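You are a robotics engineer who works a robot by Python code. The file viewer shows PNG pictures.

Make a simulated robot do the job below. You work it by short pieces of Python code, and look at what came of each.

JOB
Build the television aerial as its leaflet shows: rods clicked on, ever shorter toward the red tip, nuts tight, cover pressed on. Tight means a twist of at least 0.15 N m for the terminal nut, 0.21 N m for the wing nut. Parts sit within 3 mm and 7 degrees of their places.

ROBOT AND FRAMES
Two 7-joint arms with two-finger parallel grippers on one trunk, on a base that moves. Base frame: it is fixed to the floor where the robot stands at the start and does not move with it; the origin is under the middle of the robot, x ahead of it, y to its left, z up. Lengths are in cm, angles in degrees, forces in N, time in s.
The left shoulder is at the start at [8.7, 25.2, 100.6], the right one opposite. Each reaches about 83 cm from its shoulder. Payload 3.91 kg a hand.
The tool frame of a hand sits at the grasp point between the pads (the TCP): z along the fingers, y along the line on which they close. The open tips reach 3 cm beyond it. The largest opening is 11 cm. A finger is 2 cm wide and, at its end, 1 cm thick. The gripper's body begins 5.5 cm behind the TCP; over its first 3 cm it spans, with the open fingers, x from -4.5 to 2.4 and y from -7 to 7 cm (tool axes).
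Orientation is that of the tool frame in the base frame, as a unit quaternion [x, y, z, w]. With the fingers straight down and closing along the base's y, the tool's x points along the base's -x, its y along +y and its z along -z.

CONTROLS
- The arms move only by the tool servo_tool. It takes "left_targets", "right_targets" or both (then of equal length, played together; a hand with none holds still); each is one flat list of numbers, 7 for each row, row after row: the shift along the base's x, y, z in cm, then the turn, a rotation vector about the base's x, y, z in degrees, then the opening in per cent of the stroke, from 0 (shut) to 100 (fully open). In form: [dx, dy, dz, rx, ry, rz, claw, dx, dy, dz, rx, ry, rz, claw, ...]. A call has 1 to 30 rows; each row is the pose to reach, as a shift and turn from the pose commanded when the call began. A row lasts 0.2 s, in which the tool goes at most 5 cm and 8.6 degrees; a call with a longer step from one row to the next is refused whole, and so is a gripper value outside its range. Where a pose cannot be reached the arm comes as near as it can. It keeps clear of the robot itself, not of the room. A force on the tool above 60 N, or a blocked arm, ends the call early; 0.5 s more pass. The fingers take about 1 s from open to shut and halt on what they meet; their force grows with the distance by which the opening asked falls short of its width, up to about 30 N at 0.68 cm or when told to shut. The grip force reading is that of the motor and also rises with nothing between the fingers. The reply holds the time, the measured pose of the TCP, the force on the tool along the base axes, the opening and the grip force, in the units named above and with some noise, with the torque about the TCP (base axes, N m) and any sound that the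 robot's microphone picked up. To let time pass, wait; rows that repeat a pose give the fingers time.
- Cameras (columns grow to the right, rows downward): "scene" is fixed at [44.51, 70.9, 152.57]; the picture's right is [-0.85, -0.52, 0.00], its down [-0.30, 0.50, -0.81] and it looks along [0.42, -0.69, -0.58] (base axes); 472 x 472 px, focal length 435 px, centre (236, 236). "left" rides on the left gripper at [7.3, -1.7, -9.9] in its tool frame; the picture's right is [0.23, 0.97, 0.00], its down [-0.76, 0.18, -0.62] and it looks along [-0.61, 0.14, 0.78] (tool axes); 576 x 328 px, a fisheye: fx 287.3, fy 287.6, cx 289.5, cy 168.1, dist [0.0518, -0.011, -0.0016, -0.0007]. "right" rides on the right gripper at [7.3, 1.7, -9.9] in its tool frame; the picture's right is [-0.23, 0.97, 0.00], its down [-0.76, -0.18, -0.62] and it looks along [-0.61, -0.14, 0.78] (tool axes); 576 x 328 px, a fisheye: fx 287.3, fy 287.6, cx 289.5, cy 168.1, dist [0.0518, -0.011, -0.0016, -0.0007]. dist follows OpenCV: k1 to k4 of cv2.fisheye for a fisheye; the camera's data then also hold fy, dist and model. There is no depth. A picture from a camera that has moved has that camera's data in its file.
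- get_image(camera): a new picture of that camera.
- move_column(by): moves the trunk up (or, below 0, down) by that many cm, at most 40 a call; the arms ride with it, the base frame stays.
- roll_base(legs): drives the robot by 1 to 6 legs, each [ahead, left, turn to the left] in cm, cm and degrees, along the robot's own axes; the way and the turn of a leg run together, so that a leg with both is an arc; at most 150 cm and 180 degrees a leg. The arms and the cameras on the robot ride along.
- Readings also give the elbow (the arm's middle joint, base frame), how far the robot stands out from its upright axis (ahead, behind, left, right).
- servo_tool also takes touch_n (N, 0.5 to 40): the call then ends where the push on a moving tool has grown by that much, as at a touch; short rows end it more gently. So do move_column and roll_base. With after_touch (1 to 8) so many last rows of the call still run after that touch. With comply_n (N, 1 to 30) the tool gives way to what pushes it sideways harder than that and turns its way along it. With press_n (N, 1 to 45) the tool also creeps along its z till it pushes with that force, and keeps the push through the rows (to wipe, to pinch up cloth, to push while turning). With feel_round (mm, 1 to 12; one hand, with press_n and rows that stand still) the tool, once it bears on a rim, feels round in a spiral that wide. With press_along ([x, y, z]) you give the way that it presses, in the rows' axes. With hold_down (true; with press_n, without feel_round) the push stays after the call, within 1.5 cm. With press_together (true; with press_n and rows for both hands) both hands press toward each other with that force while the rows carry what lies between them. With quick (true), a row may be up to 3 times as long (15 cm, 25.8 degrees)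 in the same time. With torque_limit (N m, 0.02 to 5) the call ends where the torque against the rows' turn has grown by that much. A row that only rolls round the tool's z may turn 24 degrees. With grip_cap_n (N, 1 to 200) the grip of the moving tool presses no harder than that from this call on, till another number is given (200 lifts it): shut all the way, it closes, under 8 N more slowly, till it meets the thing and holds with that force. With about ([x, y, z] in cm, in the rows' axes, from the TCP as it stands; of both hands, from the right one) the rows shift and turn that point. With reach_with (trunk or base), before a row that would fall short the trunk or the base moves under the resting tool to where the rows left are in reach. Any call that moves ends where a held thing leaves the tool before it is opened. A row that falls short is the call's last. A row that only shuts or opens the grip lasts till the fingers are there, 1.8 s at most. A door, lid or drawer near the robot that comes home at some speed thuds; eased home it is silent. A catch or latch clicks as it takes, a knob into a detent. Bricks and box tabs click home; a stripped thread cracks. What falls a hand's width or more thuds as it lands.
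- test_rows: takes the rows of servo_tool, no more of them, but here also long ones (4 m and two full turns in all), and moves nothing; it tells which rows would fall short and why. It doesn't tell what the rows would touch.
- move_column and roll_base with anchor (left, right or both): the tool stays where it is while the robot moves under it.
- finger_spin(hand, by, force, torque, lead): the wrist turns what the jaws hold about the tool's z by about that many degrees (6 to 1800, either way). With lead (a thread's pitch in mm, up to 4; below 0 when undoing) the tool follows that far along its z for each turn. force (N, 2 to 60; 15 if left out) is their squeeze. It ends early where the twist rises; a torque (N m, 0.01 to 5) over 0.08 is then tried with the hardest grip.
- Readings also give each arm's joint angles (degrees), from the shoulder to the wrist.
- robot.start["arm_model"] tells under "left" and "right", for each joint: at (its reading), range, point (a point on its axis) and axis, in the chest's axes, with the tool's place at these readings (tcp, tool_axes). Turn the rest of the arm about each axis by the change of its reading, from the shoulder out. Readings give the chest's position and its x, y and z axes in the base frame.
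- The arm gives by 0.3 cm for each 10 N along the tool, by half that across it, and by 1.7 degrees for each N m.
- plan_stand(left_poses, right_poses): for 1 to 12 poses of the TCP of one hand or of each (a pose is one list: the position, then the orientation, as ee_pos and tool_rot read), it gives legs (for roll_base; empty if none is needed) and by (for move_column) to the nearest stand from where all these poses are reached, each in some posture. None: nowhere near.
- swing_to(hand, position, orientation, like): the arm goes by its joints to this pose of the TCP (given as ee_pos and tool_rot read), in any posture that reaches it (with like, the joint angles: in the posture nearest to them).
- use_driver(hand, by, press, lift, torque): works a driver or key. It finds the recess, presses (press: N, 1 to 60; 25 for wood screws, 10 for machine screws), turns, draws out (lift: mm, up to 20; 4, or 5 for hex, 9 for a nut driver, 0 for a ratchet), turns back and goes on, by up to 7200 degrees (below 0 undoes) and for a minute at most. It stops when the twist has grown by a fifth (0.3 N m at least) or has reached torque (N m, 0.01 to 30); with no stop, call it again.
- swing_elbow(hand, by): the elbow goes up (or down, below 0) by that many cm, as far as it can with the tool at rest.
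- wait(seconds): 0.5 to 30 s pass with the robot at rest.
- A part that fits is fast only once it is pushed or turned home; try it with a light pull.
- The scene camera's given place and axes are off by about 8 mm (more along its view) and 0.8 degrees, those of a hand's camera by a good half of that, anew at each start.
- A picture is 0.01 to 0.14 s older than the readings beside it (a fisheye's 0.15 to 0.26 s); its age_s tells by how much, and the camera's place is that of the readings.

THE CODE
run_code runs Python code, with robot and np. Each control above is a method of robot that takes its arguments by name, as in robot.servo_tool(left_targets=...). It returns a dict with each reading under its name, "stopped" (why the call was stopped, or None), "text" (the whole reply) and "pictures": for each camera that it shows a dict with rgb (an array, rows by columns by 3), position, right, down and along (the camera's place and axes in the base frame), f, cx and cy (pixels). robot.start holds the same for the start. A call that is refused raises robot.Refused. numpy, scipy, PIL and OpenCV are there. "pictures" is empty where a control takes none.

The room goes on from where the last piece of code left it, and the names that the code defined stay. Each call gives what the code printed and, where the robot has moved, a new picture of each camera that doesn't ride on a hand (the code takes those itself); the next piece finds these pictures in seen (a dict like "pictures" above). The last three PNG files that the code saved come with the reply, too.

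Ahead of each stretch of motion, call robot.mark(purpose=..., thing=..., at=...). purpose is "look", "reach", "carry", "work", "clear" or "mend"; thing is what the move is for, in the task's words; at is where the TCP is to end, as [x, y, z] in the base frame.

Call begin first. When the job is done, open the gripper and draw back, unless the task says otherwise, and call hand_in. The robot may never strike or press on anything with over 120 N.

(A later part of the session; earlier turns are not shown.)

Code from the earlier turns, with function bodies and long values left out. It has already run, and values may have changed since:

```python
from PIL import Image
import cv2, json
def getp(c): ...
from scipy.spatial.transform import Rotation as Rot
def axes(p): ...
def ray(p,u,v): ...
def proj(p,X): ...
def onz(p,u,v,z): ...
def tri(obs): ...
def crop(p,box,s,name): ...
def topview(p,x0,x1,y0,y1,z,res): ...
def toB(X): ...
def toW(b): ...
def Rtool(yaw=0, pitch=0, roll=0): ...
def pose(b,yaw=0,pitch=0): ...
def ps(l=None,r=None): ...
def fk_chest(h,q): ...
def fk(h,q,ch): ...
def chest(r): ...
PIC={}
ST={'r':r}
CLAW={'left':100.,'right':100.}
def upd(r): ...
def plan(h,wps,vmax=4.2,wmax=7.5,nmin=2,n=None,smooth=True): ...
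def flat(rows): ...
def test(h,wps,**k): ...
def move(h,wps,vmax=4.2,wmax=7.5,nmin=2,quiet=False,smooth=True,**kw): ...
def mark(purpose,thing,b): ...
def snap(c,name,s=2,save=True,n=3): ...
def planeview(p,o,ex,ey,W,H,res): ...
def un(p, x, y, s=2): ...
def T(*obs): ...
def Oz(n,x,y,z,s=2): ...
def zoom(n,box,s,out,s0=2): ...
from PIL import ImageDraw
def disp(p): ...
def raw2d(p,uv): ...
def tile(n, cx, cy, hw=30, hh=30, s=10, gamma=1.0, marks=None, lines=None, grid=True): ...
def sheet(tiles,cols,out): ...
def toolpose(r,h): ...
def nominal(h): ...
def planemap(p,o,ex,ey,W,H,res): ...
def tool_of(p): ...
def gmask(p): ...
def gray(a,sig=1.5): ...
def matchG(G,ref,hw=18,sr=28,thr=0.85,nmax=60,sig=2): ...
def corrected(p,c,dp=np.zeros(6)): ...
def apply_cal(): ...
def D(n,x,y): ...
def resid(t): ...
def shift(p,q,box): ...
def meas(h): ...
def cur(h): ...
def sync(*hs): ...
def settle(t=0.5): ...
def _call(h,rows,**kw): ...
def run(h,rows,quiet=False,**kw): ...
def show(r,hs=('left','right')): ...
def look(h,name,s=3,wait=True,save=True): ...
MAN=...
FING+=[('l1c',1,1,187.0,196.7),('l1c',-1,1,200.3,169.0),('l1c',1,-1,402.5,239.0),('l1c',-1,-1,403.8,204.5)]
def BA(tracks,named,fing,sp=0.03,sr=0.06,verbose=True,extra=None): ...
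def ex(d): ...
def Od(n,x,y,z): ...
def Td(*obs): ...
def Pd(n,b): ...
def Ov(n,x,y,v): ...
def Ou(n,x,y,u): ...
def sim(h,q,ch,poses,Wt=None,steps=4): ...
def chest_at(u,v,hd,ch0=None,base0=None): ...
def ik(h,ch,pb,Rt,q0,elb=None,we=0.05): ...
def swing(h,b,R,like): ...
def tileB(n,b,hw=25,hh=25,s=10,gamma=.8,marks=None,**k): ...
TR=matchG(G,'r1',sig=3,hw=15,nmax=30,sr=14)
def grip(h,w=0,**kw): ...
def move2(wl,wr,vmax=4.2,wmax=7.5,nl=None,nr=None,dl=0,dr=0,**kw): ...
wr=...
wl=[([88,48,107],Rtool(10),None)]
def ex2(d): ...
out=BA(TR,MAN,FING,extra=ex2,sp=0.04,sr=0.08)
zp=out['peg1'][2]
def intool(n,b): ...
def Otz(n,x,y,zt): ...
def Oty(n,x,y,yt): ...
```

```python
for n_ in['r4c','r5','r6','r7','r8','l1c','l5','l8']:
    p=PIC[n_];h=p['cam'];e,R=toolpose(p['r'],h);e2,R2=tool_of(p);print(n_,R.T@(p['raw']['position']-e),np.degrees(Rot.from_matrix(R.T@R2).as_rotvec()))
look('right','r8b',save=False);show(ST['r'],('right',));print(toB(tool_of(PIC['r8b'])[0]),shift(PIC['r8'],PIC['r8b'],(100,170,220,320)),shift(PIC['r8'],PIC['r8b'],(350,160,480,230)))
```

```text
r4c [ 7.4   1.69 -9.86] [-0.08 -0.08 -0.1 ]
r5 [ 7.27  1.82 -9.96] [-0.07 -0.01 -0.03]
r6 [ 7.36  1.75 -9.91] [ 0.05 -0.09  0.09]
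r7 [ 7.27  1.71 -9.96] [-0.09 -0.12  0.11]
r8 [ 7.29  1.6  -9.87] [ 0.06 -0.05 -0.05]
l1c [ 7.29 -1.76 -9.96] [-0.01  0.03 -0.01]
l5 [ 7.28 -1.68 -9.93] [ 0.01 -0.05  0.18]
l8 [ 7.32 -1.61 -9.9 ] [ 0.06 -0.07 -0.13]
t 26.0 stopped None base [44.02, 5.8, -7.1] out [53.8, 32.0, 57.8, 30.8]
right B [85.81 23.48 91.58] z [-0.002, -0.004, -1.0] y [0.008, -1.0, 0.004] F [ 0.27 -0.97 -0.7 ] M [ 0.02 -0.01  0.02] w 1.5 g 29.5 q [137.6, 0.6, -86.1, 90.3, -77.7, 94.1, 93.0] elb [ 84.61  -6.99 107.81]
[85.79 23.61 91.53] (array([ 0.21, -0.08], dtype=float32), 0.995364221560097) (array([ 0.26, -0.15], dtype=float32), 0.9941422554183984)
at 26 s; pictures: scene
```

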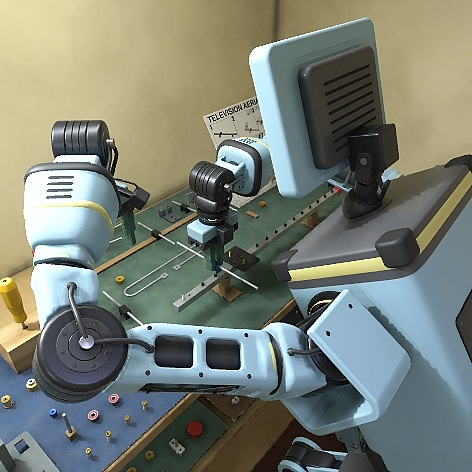

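```python
sync('right')
def steps(h,d,n,**kw):
    d=toW(d);rows=[list(d*(i+1)/n)+[0,0,0,CLAW[h]] for i in range(n)];return run(h,rows,**kw)
p0,R0=cur('right')
mark('work','blue rod',[85.8,23.38,88.9])
r=move('right',[(p0+[0,-0.12,-1.3],Rtool(-179.6),None)])
r=steps('right',[0,0,-1.6],10,touch_n=4)
look('right','r9');show(ST['r'],('right',))
```

```text
>> ["right joints allow a turn about the tool's z of: [80.0, -260.0]"]
t 26.8 stopped None base [44.02, 5.8, -7.1] out [53.8, 32.0, 57.8, 30.9]
right B [85.77 23.26 90.31] z [-0.002, -0.004, -1.0] y [0.008, -1.0, 0.004] F [ 0.8  -1.08  0.6 ] M [-0.01 -0.02  0.01] w 1.5 g 29.9 q [136.5, 1.0, -87.0, 91.3, -78.7, 93.1, 93.3] elb [ 85.08  -7.29 106.86]
>> ["right joints allow a turn about the tool's z of: [80.0, -260.0]", "stopped in row 7 (right hand): the force on the tool changed by as much as was asked; the commanded pose now lies on the row's line, as far along as the tool got"]
t 28.6 stopped stopped in row 7 (right hand): the force on the tool changed by as much as was asked; the commanded pose now lies on the row's line, as far along as the tool got base [44.02, 5.8, -7.1] out [53.8, 32.0, 57.8, 30.9]
right B [85.79 23.4  89.61] z [-0.002, -0.004, -1.0] y [0.008, -1.0, 0.004] F [0.21 0.54 1.  ] M [-0.01 -0.   -0.01] w 1.5 g 29.9 q [135.9, 1.0, -87.5, 91.5, -79.4, 92.5, 93.4] elb [ 85.1   -7.23 106.82]
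t 29.1 stopped None base [44.02, 5.8, -7.1] out [53.7, 32.0, 57.8, 30.9]
right B [85.59 23.35 89.56] z [0.0, -0.004, -1.0] y [0.006, -1.0, 0.004] F [-0.03  0.2  -0.3 ] M [-0.02  0.03  0.01] w 1.5 g 30.0 q [136.0, 1.0, -87.5, 91.7, -79.4, 92.5, 93.6] elb [ 85.1   -7.23 106.82]
at 29 s; pictures: scene, r9.png
```

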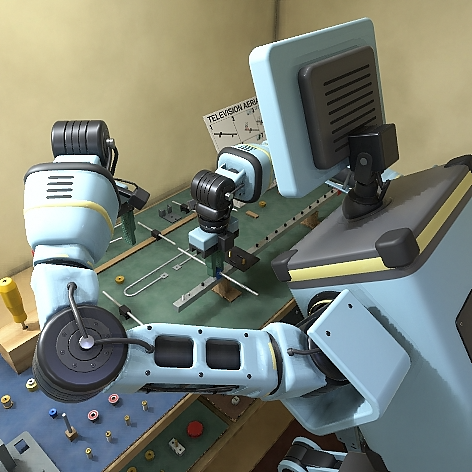

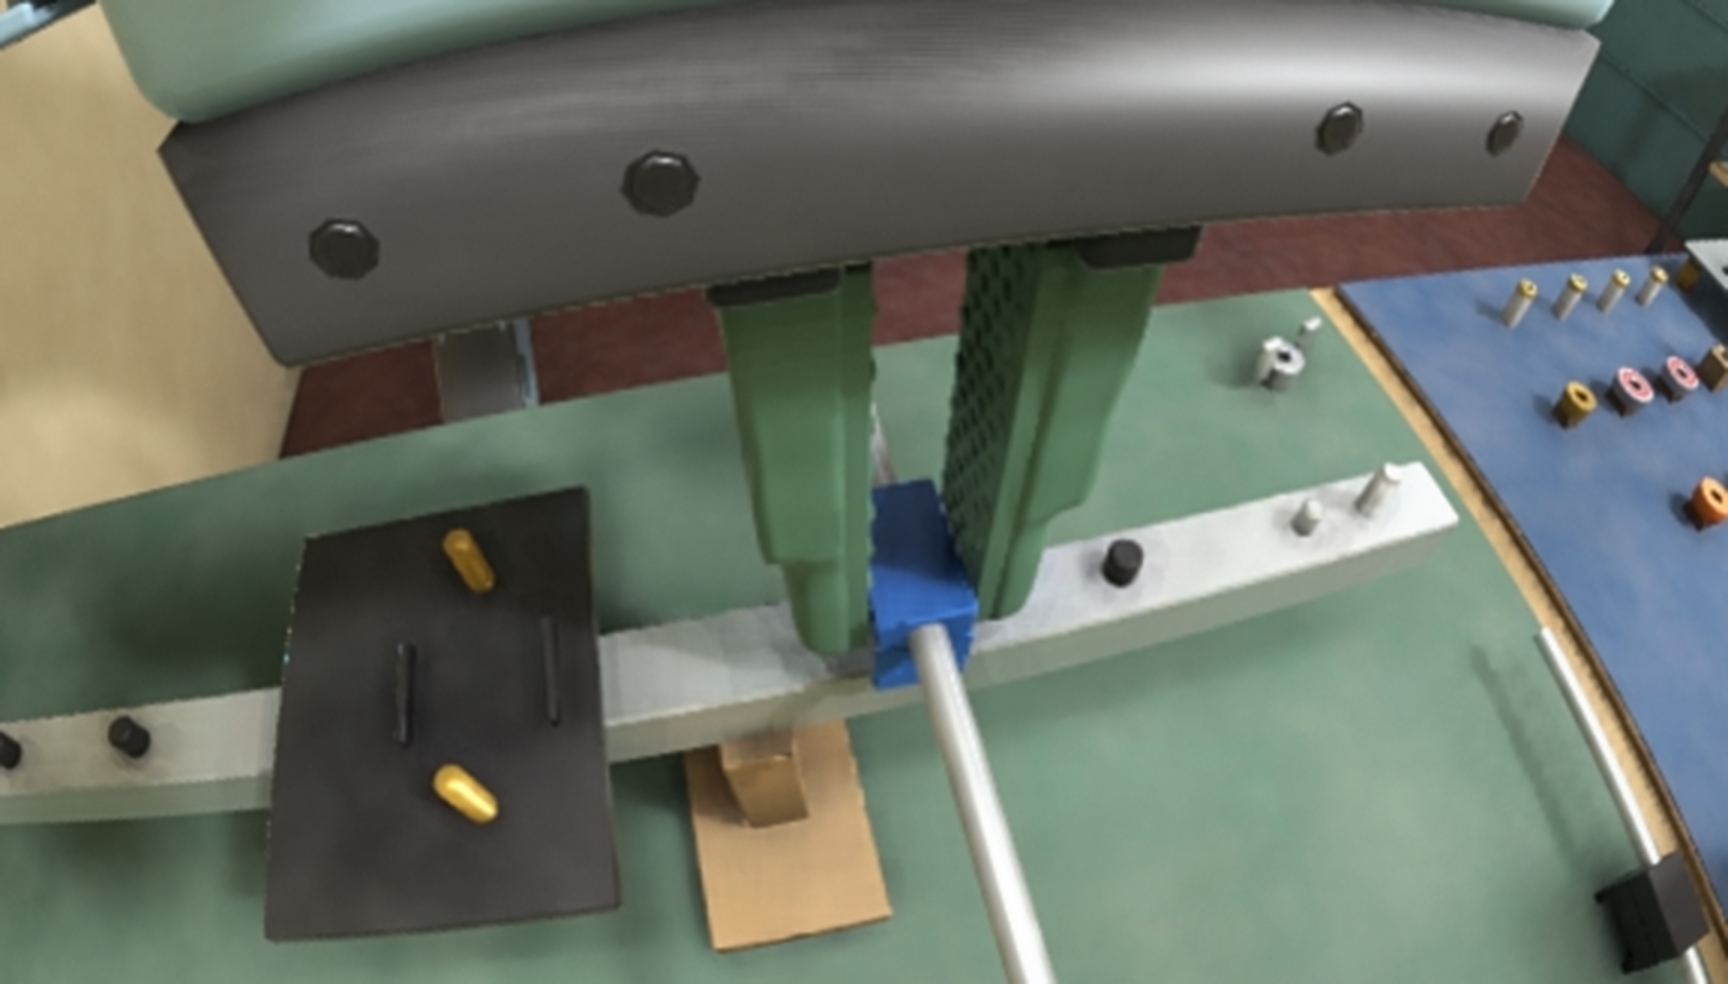

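```python
def boomlines(u0=None):
    L=[]
    for du in(-0.9,0.9): L.append([[85.70+(27.63-v)*0.0066+du,v,85.5] for v in np.linspace(-31,36,60)])
    return L
def tileM(n,b,hw,hh,s,gamma=.8,marks=(),lines=()):
    c=Pd(n,b);return tile(n,c[0],c[1],hw,hh,s,gamma,marks=[Pd(n,m) for m in marks],lines=[[tuple(q) for q in Pd(n,l)] for l in lines])
sheet([tileM('r9',out['peg1'],30,25,12,marks=[out['peg1']],lines=boomlines()),tileM('r9',[85.7,22,85.5],50,35,8,lines=boomlines()),tileM('r9',out['peg3'],30,25,12,marks=[out['peg3']],lines=boomlines()),tileM('r8',out['peg1'],30,25,12,marks=[out['peg1']],lines=boomlines())],2,'a.png')
print(toB(tool_of(PIC['r9'])[0]))
```

```text
[85.73 23.4  89.53]
at 29 s; pictures: a.png
```

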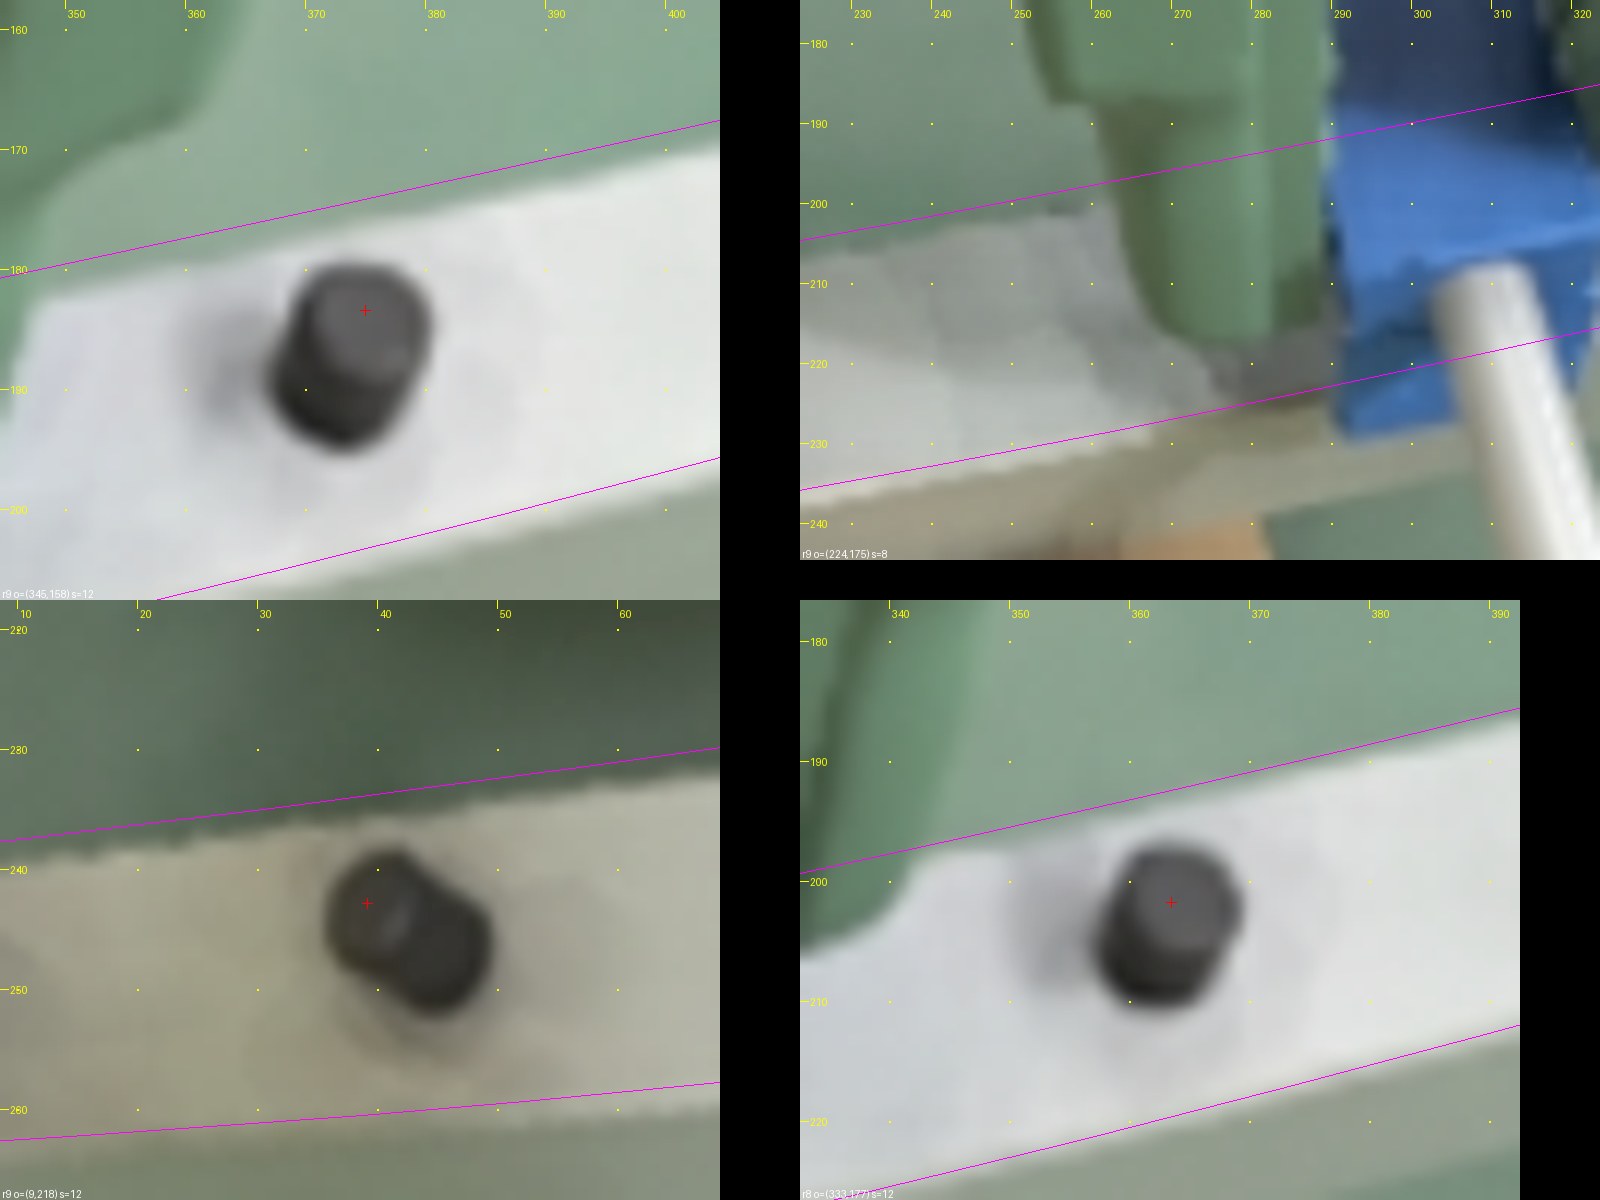

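```python
d=toW([0.08,0,0])
rows=[list(d)+[0,0,0,0]]*6
r=run('right',rows,press_n=18)
print(r['text'])
```

```text
>> ["right joints allow a turn about the tool's z of: [80.0, -260.0]", 'heard: snap']
t 30.5 stopped None base [44.02, 5.8, -7.1] out [53.7, 32.1, 57.8, 31.0]
right B [85.69 23.31 88.93] z [0.002, 0.002, -1.0] y [0.012, -1.0, -0.002] F [-1.27  0.28 18.6 ] M [-0.06  0.01  0.01] w 1.5 g 29.8 q [135.2, 1.2, -88.0, 91.9, -80.2, 91.8, 93.6] elb [ 84.94  -7.64 106.32]
time_s: 30.5
left_ee_pos: [94.9, 32.11, 106.95]
left_tool_rot: [0.001, 1.0, 0.0, 0.002]
left_ft_force: [0.3, 0.4, 1.4]
left_mean force: [-0.19, -0.01, -0.01]
left_moment: [0.02, 0.0, -0.03]
left_width: 11.0
left_grip_force: 0.1
left_joint angles: [156.8, 55.4, -87.4, 97.4, -67.1, 115.0, -125.4]
left_elbow: [76.85, 52.99, 111.75]
right_ee_pos: [88.44, 8.08, 88.93]
right_tool_rot: [0.997, -0.081, 0.001, -0.001]
right_ft_force: [-1.2, 0.5, 18.6]
right_mean force: [-0.95, -0.7, 14.51]
right_moment: [-0.06, 0.02, 0.01]
right_width: 1.5
right_grip_force: 29.8
right_joint angles: [135.2, 1.2, -88.0, 91.9, -80.2, 91.8, 93.6]
right_elbow: [82.32, -22.27, 106.32]
right joints allow a turn about the tool's z of: [80.0, -260.0]
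trunk travel left (down, up): [-26.5, 24.9]
robot x, y, heading: [44.02, 5.8, -7.1]
stands out: [53.7, 32.1, 57.8, 31.0]
chest position: [50.96, 4.73, 101.74]
chest axes: [[0.8093, -0.1001, -0.5788], [0.1229, 0.9924, 0.0002], [0.5744, -0.0713, 0.8155]]
heard: snap
at 31 s; pictures: scene
```

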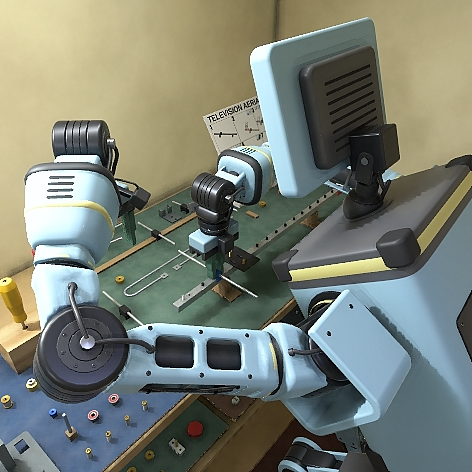

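```python
look('right','r10');show(ST['r'],('right',));print(toB(tool_of(PIC['r10'])[0]))
sheet([tileM('r10',out['peg1'],30,25,12,marks=[out['peg1']],lines=boomlines()),tile('r10',308,195,40,42,7,gamma=.6),tileM('r10',out['peg3'],30,25,12,marks=[out['peg3']],lines=boomlines()),tile('r9',308,195,40,42,7,gamma=.6)],2,'a.png')
```

```text
t 31.0 stopped None base [44.02, 5.8, -7.1] out [53.7, 32.0, 57.8, 31.0]
right B [85.69 23.31 88.93] z [0.002, 0.002, -1.0] y [0.012, -1.0, -0.002] F [-1.62  0.53 17.5 ] M [-0.04  0.02  0.  ] w 1.5 g 30.4 q [135.2, 1.2, -88.0, 92.0, -80.1, 91.8, 93.6] elb [ 84.94  -7.64 106.32]
[85.71 23.34 88.9 ]
at 31 s; pictures: scene, r10.png, a.png
```

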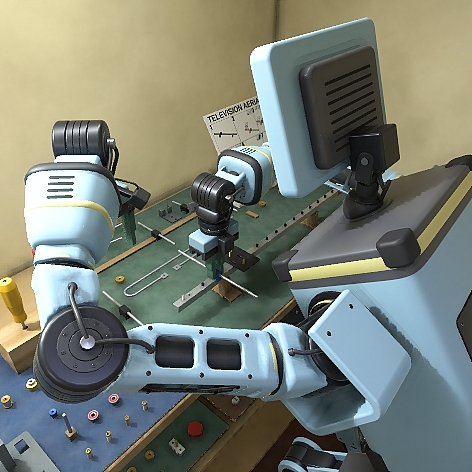

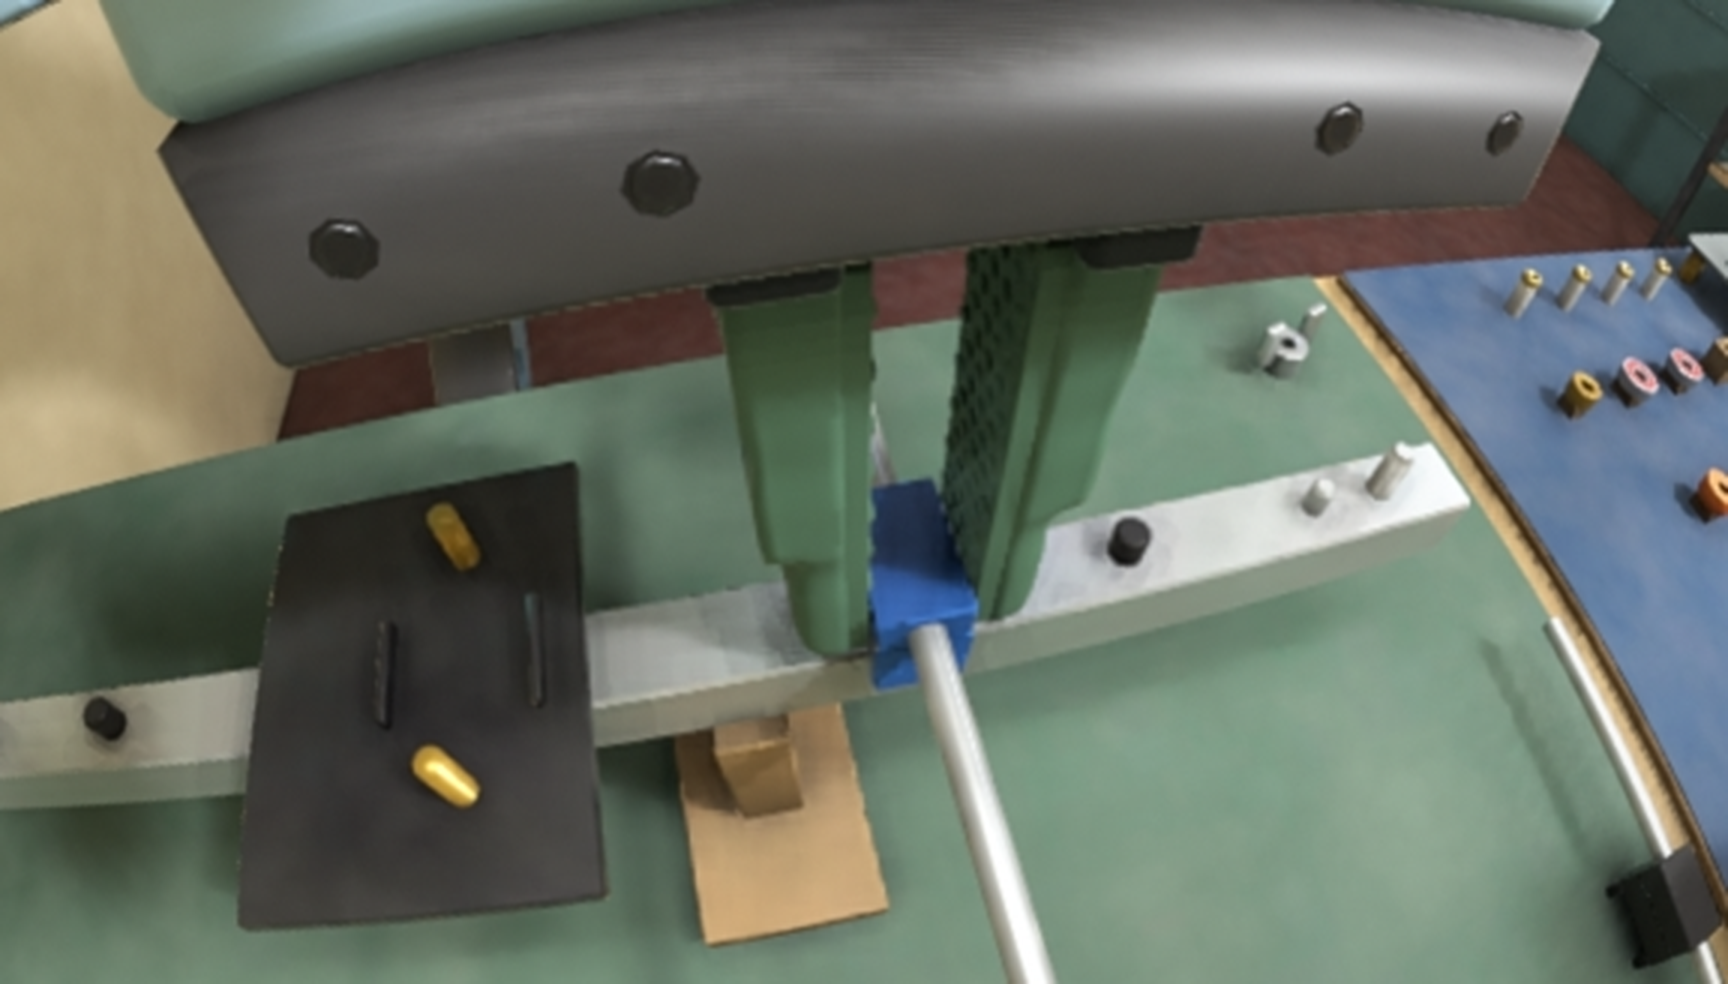

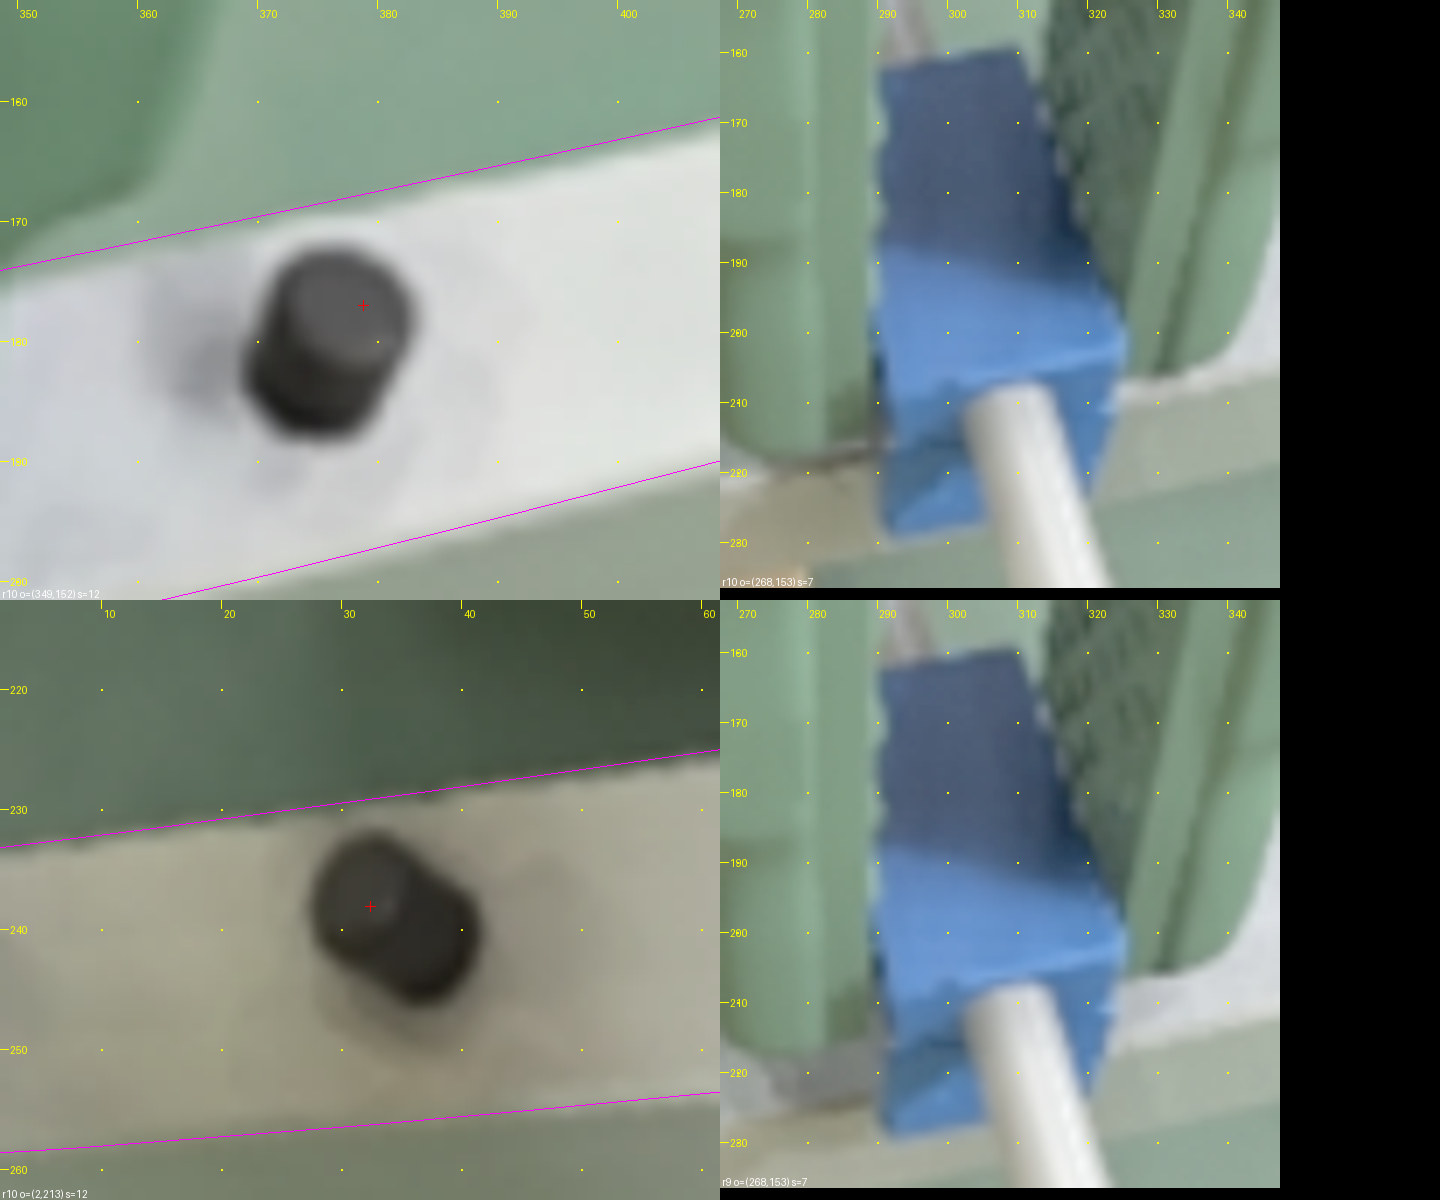

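```python
def mf(h,r=None):
    r=r or ST['r'];return toB(r.get(h+'_mean force',r[h+'_ft_force']))
rows=[[0,0,z,0,0,0,0] for z in(0.3,0.55,0.68,0.68,0.68)]
r=run('right',rows);print(mf('right'))
```

```text
>> ["right joints allow a turn about the tool's z of: [80.0, -260.0]"]
t 32.1 stopped None base [44.02, 5.8, -7.1] out [53.8, 32.0, 57.8, 31.0]
right B [85.69 23.32 88.93] z [0.0, 0.0, -1.0] y [0.012, -1.0, 0.0] F [-1.6   0.43  3.6 ] M [ 0.05 -0.04 -0.01] w 1.5 g 30.5 q [135.3, 1.2, -88.0, 92.0, -80.1, 91.8, 93.7] elb [ 85.03  -7.62 106.42]
[-1.79  0.84  3.47]
at 32 s; pictures: scene
```

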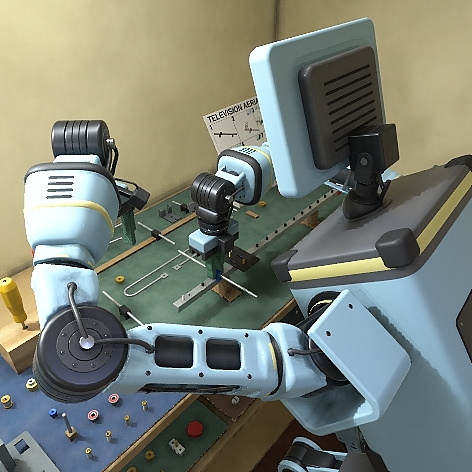

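```python
rows=[[0,0,z,0,0,0,0] for z in(0.2,0.34,0.34,0.34)]
r=run('right',rows);print(mf('right'))
```

```text
>> ["right joints allow a turn about the tool's z of: [80.0, -260.0]"]
t 33.0 stopped None base [44.02, 5.8, -7.1] out [53.8, 32.0, 57.8, 31.0]
right B [85.69 23.32 88.93] z [0.0, 0.0, -1.0] y [0.012, -1.0, 0.0] F [-2.08  2.58 -4.7 ] M [ 0.12 -0.1   0.03] w 1.5 g 29.8 q [135.3, 1.2, -87.9, 92.1, -80.1, 91.9, 93.7] elb [ 85.03  -7.62 106.42]
[-2.54  2.03 -4.55]
at 33 s; pictures: scene
```

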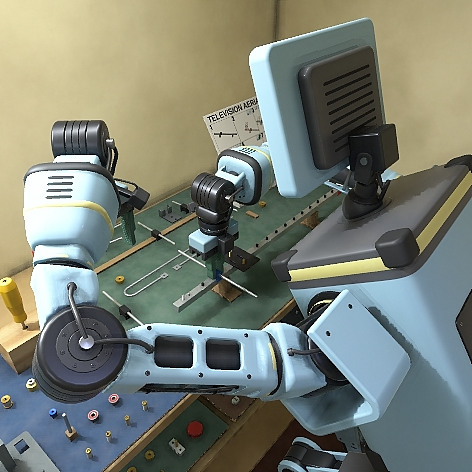

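```python
def top(n,u0,u1,v0,v1,z,res=0.05,gamma=0.8,marks=()):
    p=PIC[n];us=np.arange(u1,u0,-res);vs=np.arange(v1,v0,-res);A,B=np.meshgrid(us,vs,indexing='ij')
    uv=proj(p,toW(np.stack([A,B,np.full_like(A,z)],-1))).astype(np.float32)
    a=cv2.remap(p['rgb'],uv[...,0],uv[...,1],cv2.INTER_CUBIC);im=Image.fromarray((255*(a/255.)**gamma).astype(np.uint8));d=ImageDraw.Draw(im)
    st=5 if (u1-u0)>16 or (v1-v0)>24 else 1
    for u in range(int(np.ceil(u0/st))*st,int(u1)+1,st):
        d.text((0,(u1-u)/res-5),str(u),fill=(255,255,0))
        for v in range(int(np.ceil(v0/st))*st,int(v1)+1,st):
            X,Y=(v1-v)/res,(u1-u)/res;d.point([(X,Y),(X+1,Y),(X-1,Y),(X,Y+1),(X,Y-1)],fill=(255,255,0))
    for v in range(int(np.ceil(v0/st))*st,int(v1)+1,st): d.text(((v1-v)/res-5,0),str(v),fill=(255,255,0))
    for m in marks:
        X,Y=(v1-m[1])/res,(u1-m[0])/res;d.line([X-5,Y,X+5,Y],fill=(255,0,0));d.line([X,Y-5,X,Y+5],fill=(255,0,0))
    d.text((20,im.height-12),f'{n} z={z}',fill=(255,255,255))
    return im
sheet([top('r1',92,136,-16,48,80.9,0.07),top('l8',92,136,-16,48,80.9,0.07),top('l5',92,136,-16,48,80.9,0.07),top('l1c',92,136,-16,48,80.9,0.07)],2,'a.png')
print('back edge',Oz('r1',40,287,78.7),Oz('r1',120,268,78.7),Oz('l8',1030,307,78.7),Oz('l8',1140,352,78.7),Oz('r5',10,178,78.7),Oz('r5',100,141,78.7))
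```

```text
back edge [129.08  42.73  78.7 ] [129.16  27.3   78.7 ] [129.5   13.87  78.7 ] [129.39  -2.69  78.7 ] [129.56  17.59  78.7 ] [130.18   5.82  78.7 ]
at 33 s; pictures: a.png
```

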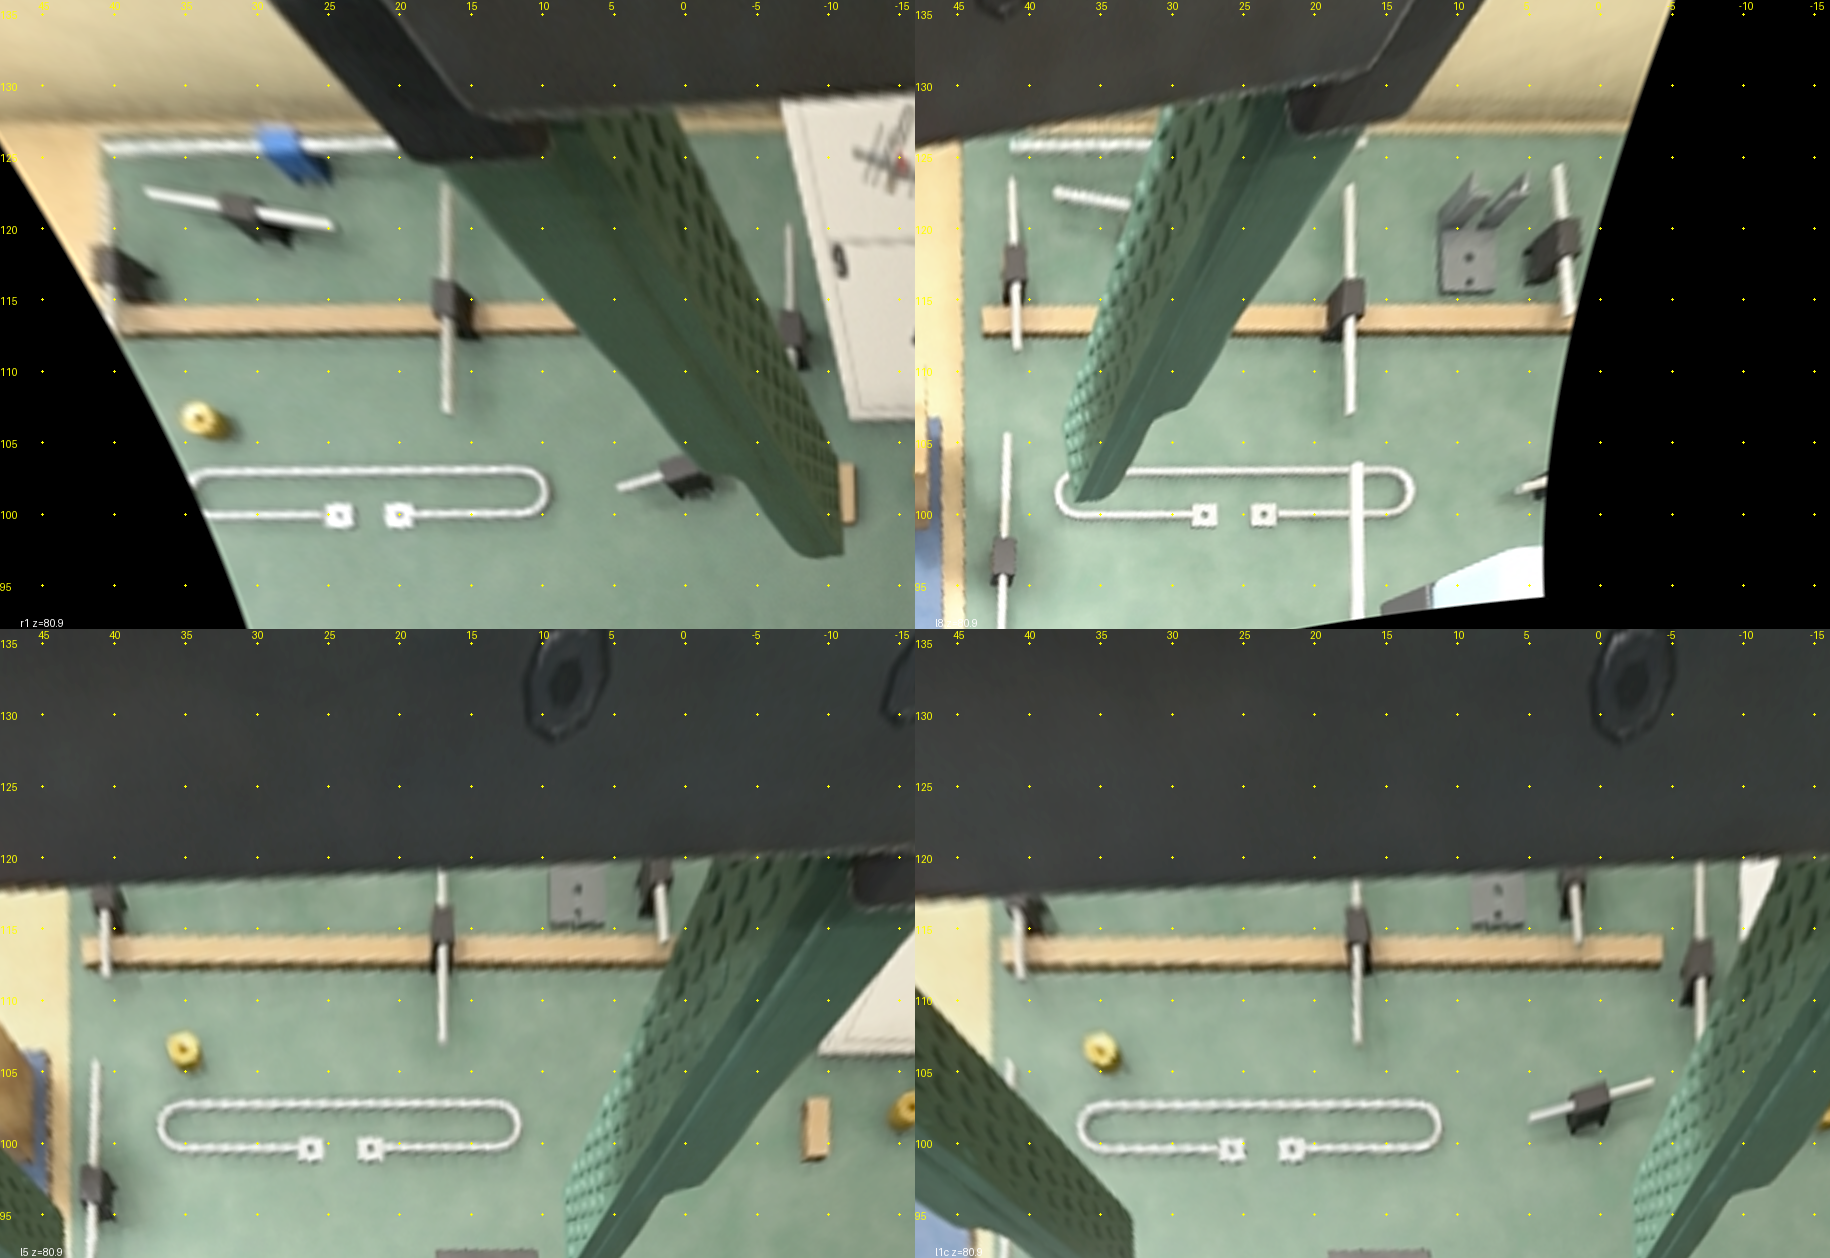

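```python
def Otx(n,x,y,xt):
    e,R=tool_of(PIC[n]);o_,d=ray(PIC[n],*raw2d(PIC[n],[x,y]));o_=R.T@(o_-e);d=R.T@d;return o_+d*(xt-o_[0])/d[0]
for q in[(93,121),(54,50),(506,67),(532,14),(58,40),(33,2),(536,3)]: print(q,Otx('r10',*q,2.4),Otx('r10',*q,2.0))
def Rg(yaw,lean=0,az=0):
    # tool with the given yaw, leaned so that the fingers point toward azimuth az (bench frame) by lean degrees
    ax=toW([np.sin(np.radians(az)),-np.cos(np.radians(az)),0]);return Rot.from_rotvec(ax*np.radians(lean))*Rtool(yaw)
print(toB(Rg(0,20,0).apply([0,0,1])),toB(Rg(0,20,-90).apply([0,0,1])))
def zg(lean=0): return 82.8
qL=np.array([135,50,-85,80,-80,95,-100.]);qR=np.array([135,50,-85,80,-80,95,30.])
def reach(h,ch,b,R):
    c,A=ch;sh=c+A.T@np.array([2,25.2 if h=='left' else -25.2,0]);w=toW(b)-19*R.apply([0,0,1]);return np.linalg.norm(w-sh)
jobs=[('left','blue1',[125.3,28.7,82.7],Rg(90,21,0)),('left','peg1',[85.7,27.6,89],Rg(0)),('left','peg1h',[85.7,27.6,94],Rg(0)),('left','A',[97,42,82.8],Rg(0)),('left','D',[115.2,17.3,82.8],Rg(0)),('left','F',[113,-7.2,82.8],Rg(0)),('left','C',[121.4,31.3,82.8],Rg(80)),('left','B',[117.6,41,82.8],Rg(0)),('left','E',[119.3,2,82.8],Rg(0)),('left','G',[103.2,0.5,82.8],Rg(105)),('left','peg12',[86,-29,91],Rg(0)),('left','peg7',[86,-8.5,91],Rg(0)),('left','dip',[104,24,82],Rg(90)),('left','plate',[85.7,14,90],Rg(0)),
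('right','H',[93.2,-42.9,82.8],Rg(-180)),('right','J',[85.1,-52,82.8],Rg(-180,18,-90)),('right','I',[84.7,-47.6,82.8],Rg(-180)),('right','peg3',[85.8,7.9,91],Rg(-180))]
for st in[(42.4,9,-27),(42.4,7,-33),(42.4,4,-36)]:
    ch2=chest_at(*st);print(st)
    for h,nm,b,R in jobs:
        q,e,el=ik(h,ch2,b,R,qL if h=='left' else qR,elb=107,we=0.01);print('  ',nm,round(reach(h,ch2,b,R),1),np.round(q),round(e,2),np.round(el))
```

```text
(93, 121) [ 2.4   5.4  -5.75] [ 2.    5.67 -5.44]
(54, 50) [ 2.4   5.39 -7.52] [ 2.    5.65 -7.36]
(506, 67) [ 2.4  -5.29 -5.72] [ 2.   -5.95 -5.41]
(532, 14) [ 2.4  -5.31 -7.52] [ 2.   -5.98 -7.36]
(58, 40) [ 2.4   5.22 -7.67] [ 2.    5.47 -7.53]
(33, 2) [ 2.4   5.36 -8.47] [ 2.    5.63 -8.4 ]
(536, 3) [ 2.4  -5.28 -7.85] [ 2.   -5.94 -7.73]
[ 0.34 -0.   -0.94] [ 0.   -0.34 -0.94]
(42.4, 9, -27)
   blue1 57.1 [ 146.   56. -127.   66.  -84.   60.  -55.] 0.0 [ 91.  42. 106.]
   peg1 25.3 [  70.   98.  -20.  144.  -73.   93. -102.] 0.23 [ 77.  57. 105.]
   peg1h 27.2 [147.  89. -82. 141. -66. 108. -98.] 0.0 [ 79.  56. 102.]
   A 38.4 [  91.  107.  -62.  117.  -84.   82. -141.] 0.0 [ 71.  59. 106.]
   D 54.7 [ 143.   49. -117.   74.  -75.   80. -132.] 0.0 [ 93.  38. 106.]
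   F 62.1 [ 137.   10. -121.   40.  -60.   80. -128.] 0.0 [ 92.  15. 106.]
   C 60.1 [ 144.   52. -127.   52.  -68.   80.  -79.] 0.0 [ 92.  40. 106.]
   B 57.8 [ 153.   67. -131.   63.  -73.   81. -162.] 0.0 [ 88.  48. 106.]
   E 63.2 [ 135.   16. -126.   32.  -56.   82. -143.] 0.0 [ 93.  19. 105.]
   G 49.7 [ 140.   35. -109.   89.  -78.   80.    3.] 0.0 [ 94.  30. 107.]
   peg12 62.3 [137. -20. -92.  39. -78.  95. -93.] 0.0 [ 81.   1. 107.]
   peg7 44.5 [137.  21. -87. 103. -78.  94. -70.] 0.0 [ 94.  21. 107.]
   dip 42.7 [ 157.   70. -128.  108.  -82.   80.  -30.] 0.0 [ 86.  49. 106.]
   plate 29.0 [146.  62. -94. 137. -73.  92. -78.] 0.0 [ 89.  45. 107.]
   H 60.2 [ 138.   20. -117.   52.  -66.   80.   -0.] 0.0 [ 63. -40. 106.]
   J 54.6 [ 140.   38. -116.   74.  -92.   80.    9.] 0.0 [ 55. -46. 107.]
   I 55.1 [ 140.   39. -114.   73.  -75.   80.    3.] 0.0 [ 54. -46. 106.]
   peg3 54.4 [137. -18. -84.  75. -80.  95.  67.] 0.0 [ 71. -19. 107.]
(42.4, 7, -33)
   blue1 55.5 [ 155.   68. -134.   71.  -87.   61.  -55.] 0.0 [ 91.  41. 106.]
   peg1 24.0 [  99.  115.  -51.  144.  -71.   90. -114.] 1.4 [ 72.  55. 108.]
   peg1h 25.9 [ 106.  112.  -44.  143.  -63.  100. -110.] 0.0 [ 73.  55. 106.]
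   A 38.5 [ 103.  119.  -75.  117.  -83.   81. -148.] 0.0 [ 70.  56. 106.]
   D 52.3 [ 149.   63. -123.   82.  -78.   81. -132.] 0.0 [ 93.  38. 106.]
   F 58.4 [ 138.   28. -115.   60.  -70.   80. -119.] 0.0 [ 96.  18. 106.]
   C 58.7 [ 152.   65. -132.   59.  -72.   81.  -79.] 0.0 [ 92.  40. 106.]
   B 57.1 [ 170.   78. -145.   65.  -78.   83. -165.] 0.0 [ 87.  46. 105.]
   E 60.0 [ 139.   35. -120.   53.  -67.   80. -134.] 0.0 [ 96.  22. 106.]
   G 46.0 [ 143.   48. -112.   99.  -80.   80.    6.] 0.0 [ 95.  30. 107.]
   peg12 57.8 [136.  -3. -90.  62. -80.  95. -81.] 0.0 [ 88.   2. 107.]
   peg7 40.2 [138.  33. -87. 113. -77.  94. -66.] 0.0 [ 96.  21. 107.]
   dip 40.7 [ 170.   86. -136.  112.  -88.   87.  -32.] 0.0 [ 85.  48. 102.]
   plate 25.7 [ 160.   76. -106.  144.  -71.   93.  -79.] 0.0 [ 88.  45. 106.]
   H 62.2 [ 136.    6. -121.   40.  -60.   80.   -5.] 0.0 [ 63. -38. 106.]
   J 56.3 [ 139.   26. -115.   69.  -90.   80.    8.] 0.0 [ 55. -46. 107.]
   I 56.6 [ 138.   28. -113.   67.  -73.   80.    3.] 0.0 [ 54. -46. 106.]
   peg3 57.4 [144. -23. -90.  74. -72.  85.  63.] 2.57 [ 68. -21. 110.]
(42.4, 4, -36)
   blue1 55.2 [ 168.   76. -146.   72.  -87.   61.  -60.] 0.0 [ 90.  40. 105.]
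   peg1 24.3 [ 107.  127.  -61.  144.  -71.   90. -124.] 1.12 [ 67.  52. 108.]
   peg1h 26.2 [ 112.  125.  -51.  143.  -63.  100. -121.] 0.0 [ 68.  52. 106.]
   A 40.0 [ 107.  126.  -80.  114.  -82.   80. -155.] 0.0 [ 68.  52. 107.]
   D 51.1 [ 158.   71. -131.   85.  -79.   81. -134.] 0.0 [ 92.  37. 106.]
   F 55.6 [ 140.   39. -115.   71.  -74.   80. -116.] 0.0 [ 97.  19. 106.]
   C 58.6 [ 160.   72. -139.   59.  -73.   81.  -82.] 0.0 [ 91.  38. 106.]
   B 57.8 [ 149.   88. -113.   63.  -90.   91. -169.] 0.0 [ 87.  44. 101.]
   E 57.8 [ 142.   46. -119.   62.  -72.   80. -132.] 0.0 [ 97.  23. 106.]
   G 43.4 [ 147.   58. -116.  106.  -81.   80.    5.] 0.0 [ 95.  30. 107.]
   peg12 53.8 [136.   8. -89.  77. -80.  95. -74.] 0.0 [ 92.   1. 107.]
   peg7 36.6 [139.  42. -88. 122. -76.  94. -64.] 0.0 [ 97.  20. 107.]
   dip 40.2 [ 72. 100. -42. 113. -85.  82. -37.] 0.0 [ 83.  46. 105.]
   plate 23.7 [118.  87. -60. 144. -70. 103. -85.] 1.6 [ 87.  43. 102.]
   H 62.5 [ 136.   -0. -121.   38.  -59.   80.   -3.] 0.0 [ 63. -39. 105.]
   J 56.2 [ 138.   20. -113.   69.  -90.   80.   11.] 0.0 [ 55. -47. 107.]
   I 56.6 [ 138.   22. -111.   68.  -73.   80.    6.] 0.0 [ 54. -48. 106.]
   peg3 59.9 [146. -23. -90.  78. -70.  80.  64.] 6.32 [ 66. -25. 111.]
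at 33 s; pictures: none, as the robot has not moved
```

```python
sync('right');p0,R0=cur('right')
mark('clear','blue rod',[85.5,12,97])
r=run('right',[[0,0,-0.1,0,0,0,2.6/11*100]],quiet=True)
r=move('right',[(p0+[0,0,4],None,None),([85.5,12,97],None,None)])
look('right','r11')
```

```text
>> ["right joints allow a turn about the tool's z of: [80.0, -260.0]"]
>> ["right joints allow a turn about the tool's z of: [90.0, -260.0]"]
t 35.4 stopped None base [44.02, 5.8, -7.1] out [52.9, 32.0, 57.8, 39.3]
right B [85.36 12.18 97.1 ] z [0.002, 0.002, -1.0] y [0.012, -1.0, -0.002] F [-0.59 -0.1  -0.5 ] M [ 0.02 -0.01  0.03] w 2.63 g 0.0 q [140.7, 19.1, -79.7, 105.5, -71.8, 100.3, 91.8] elb [ 84.05 -17.89 109.66]
at 36 s; pictures: scene, r11.png
```

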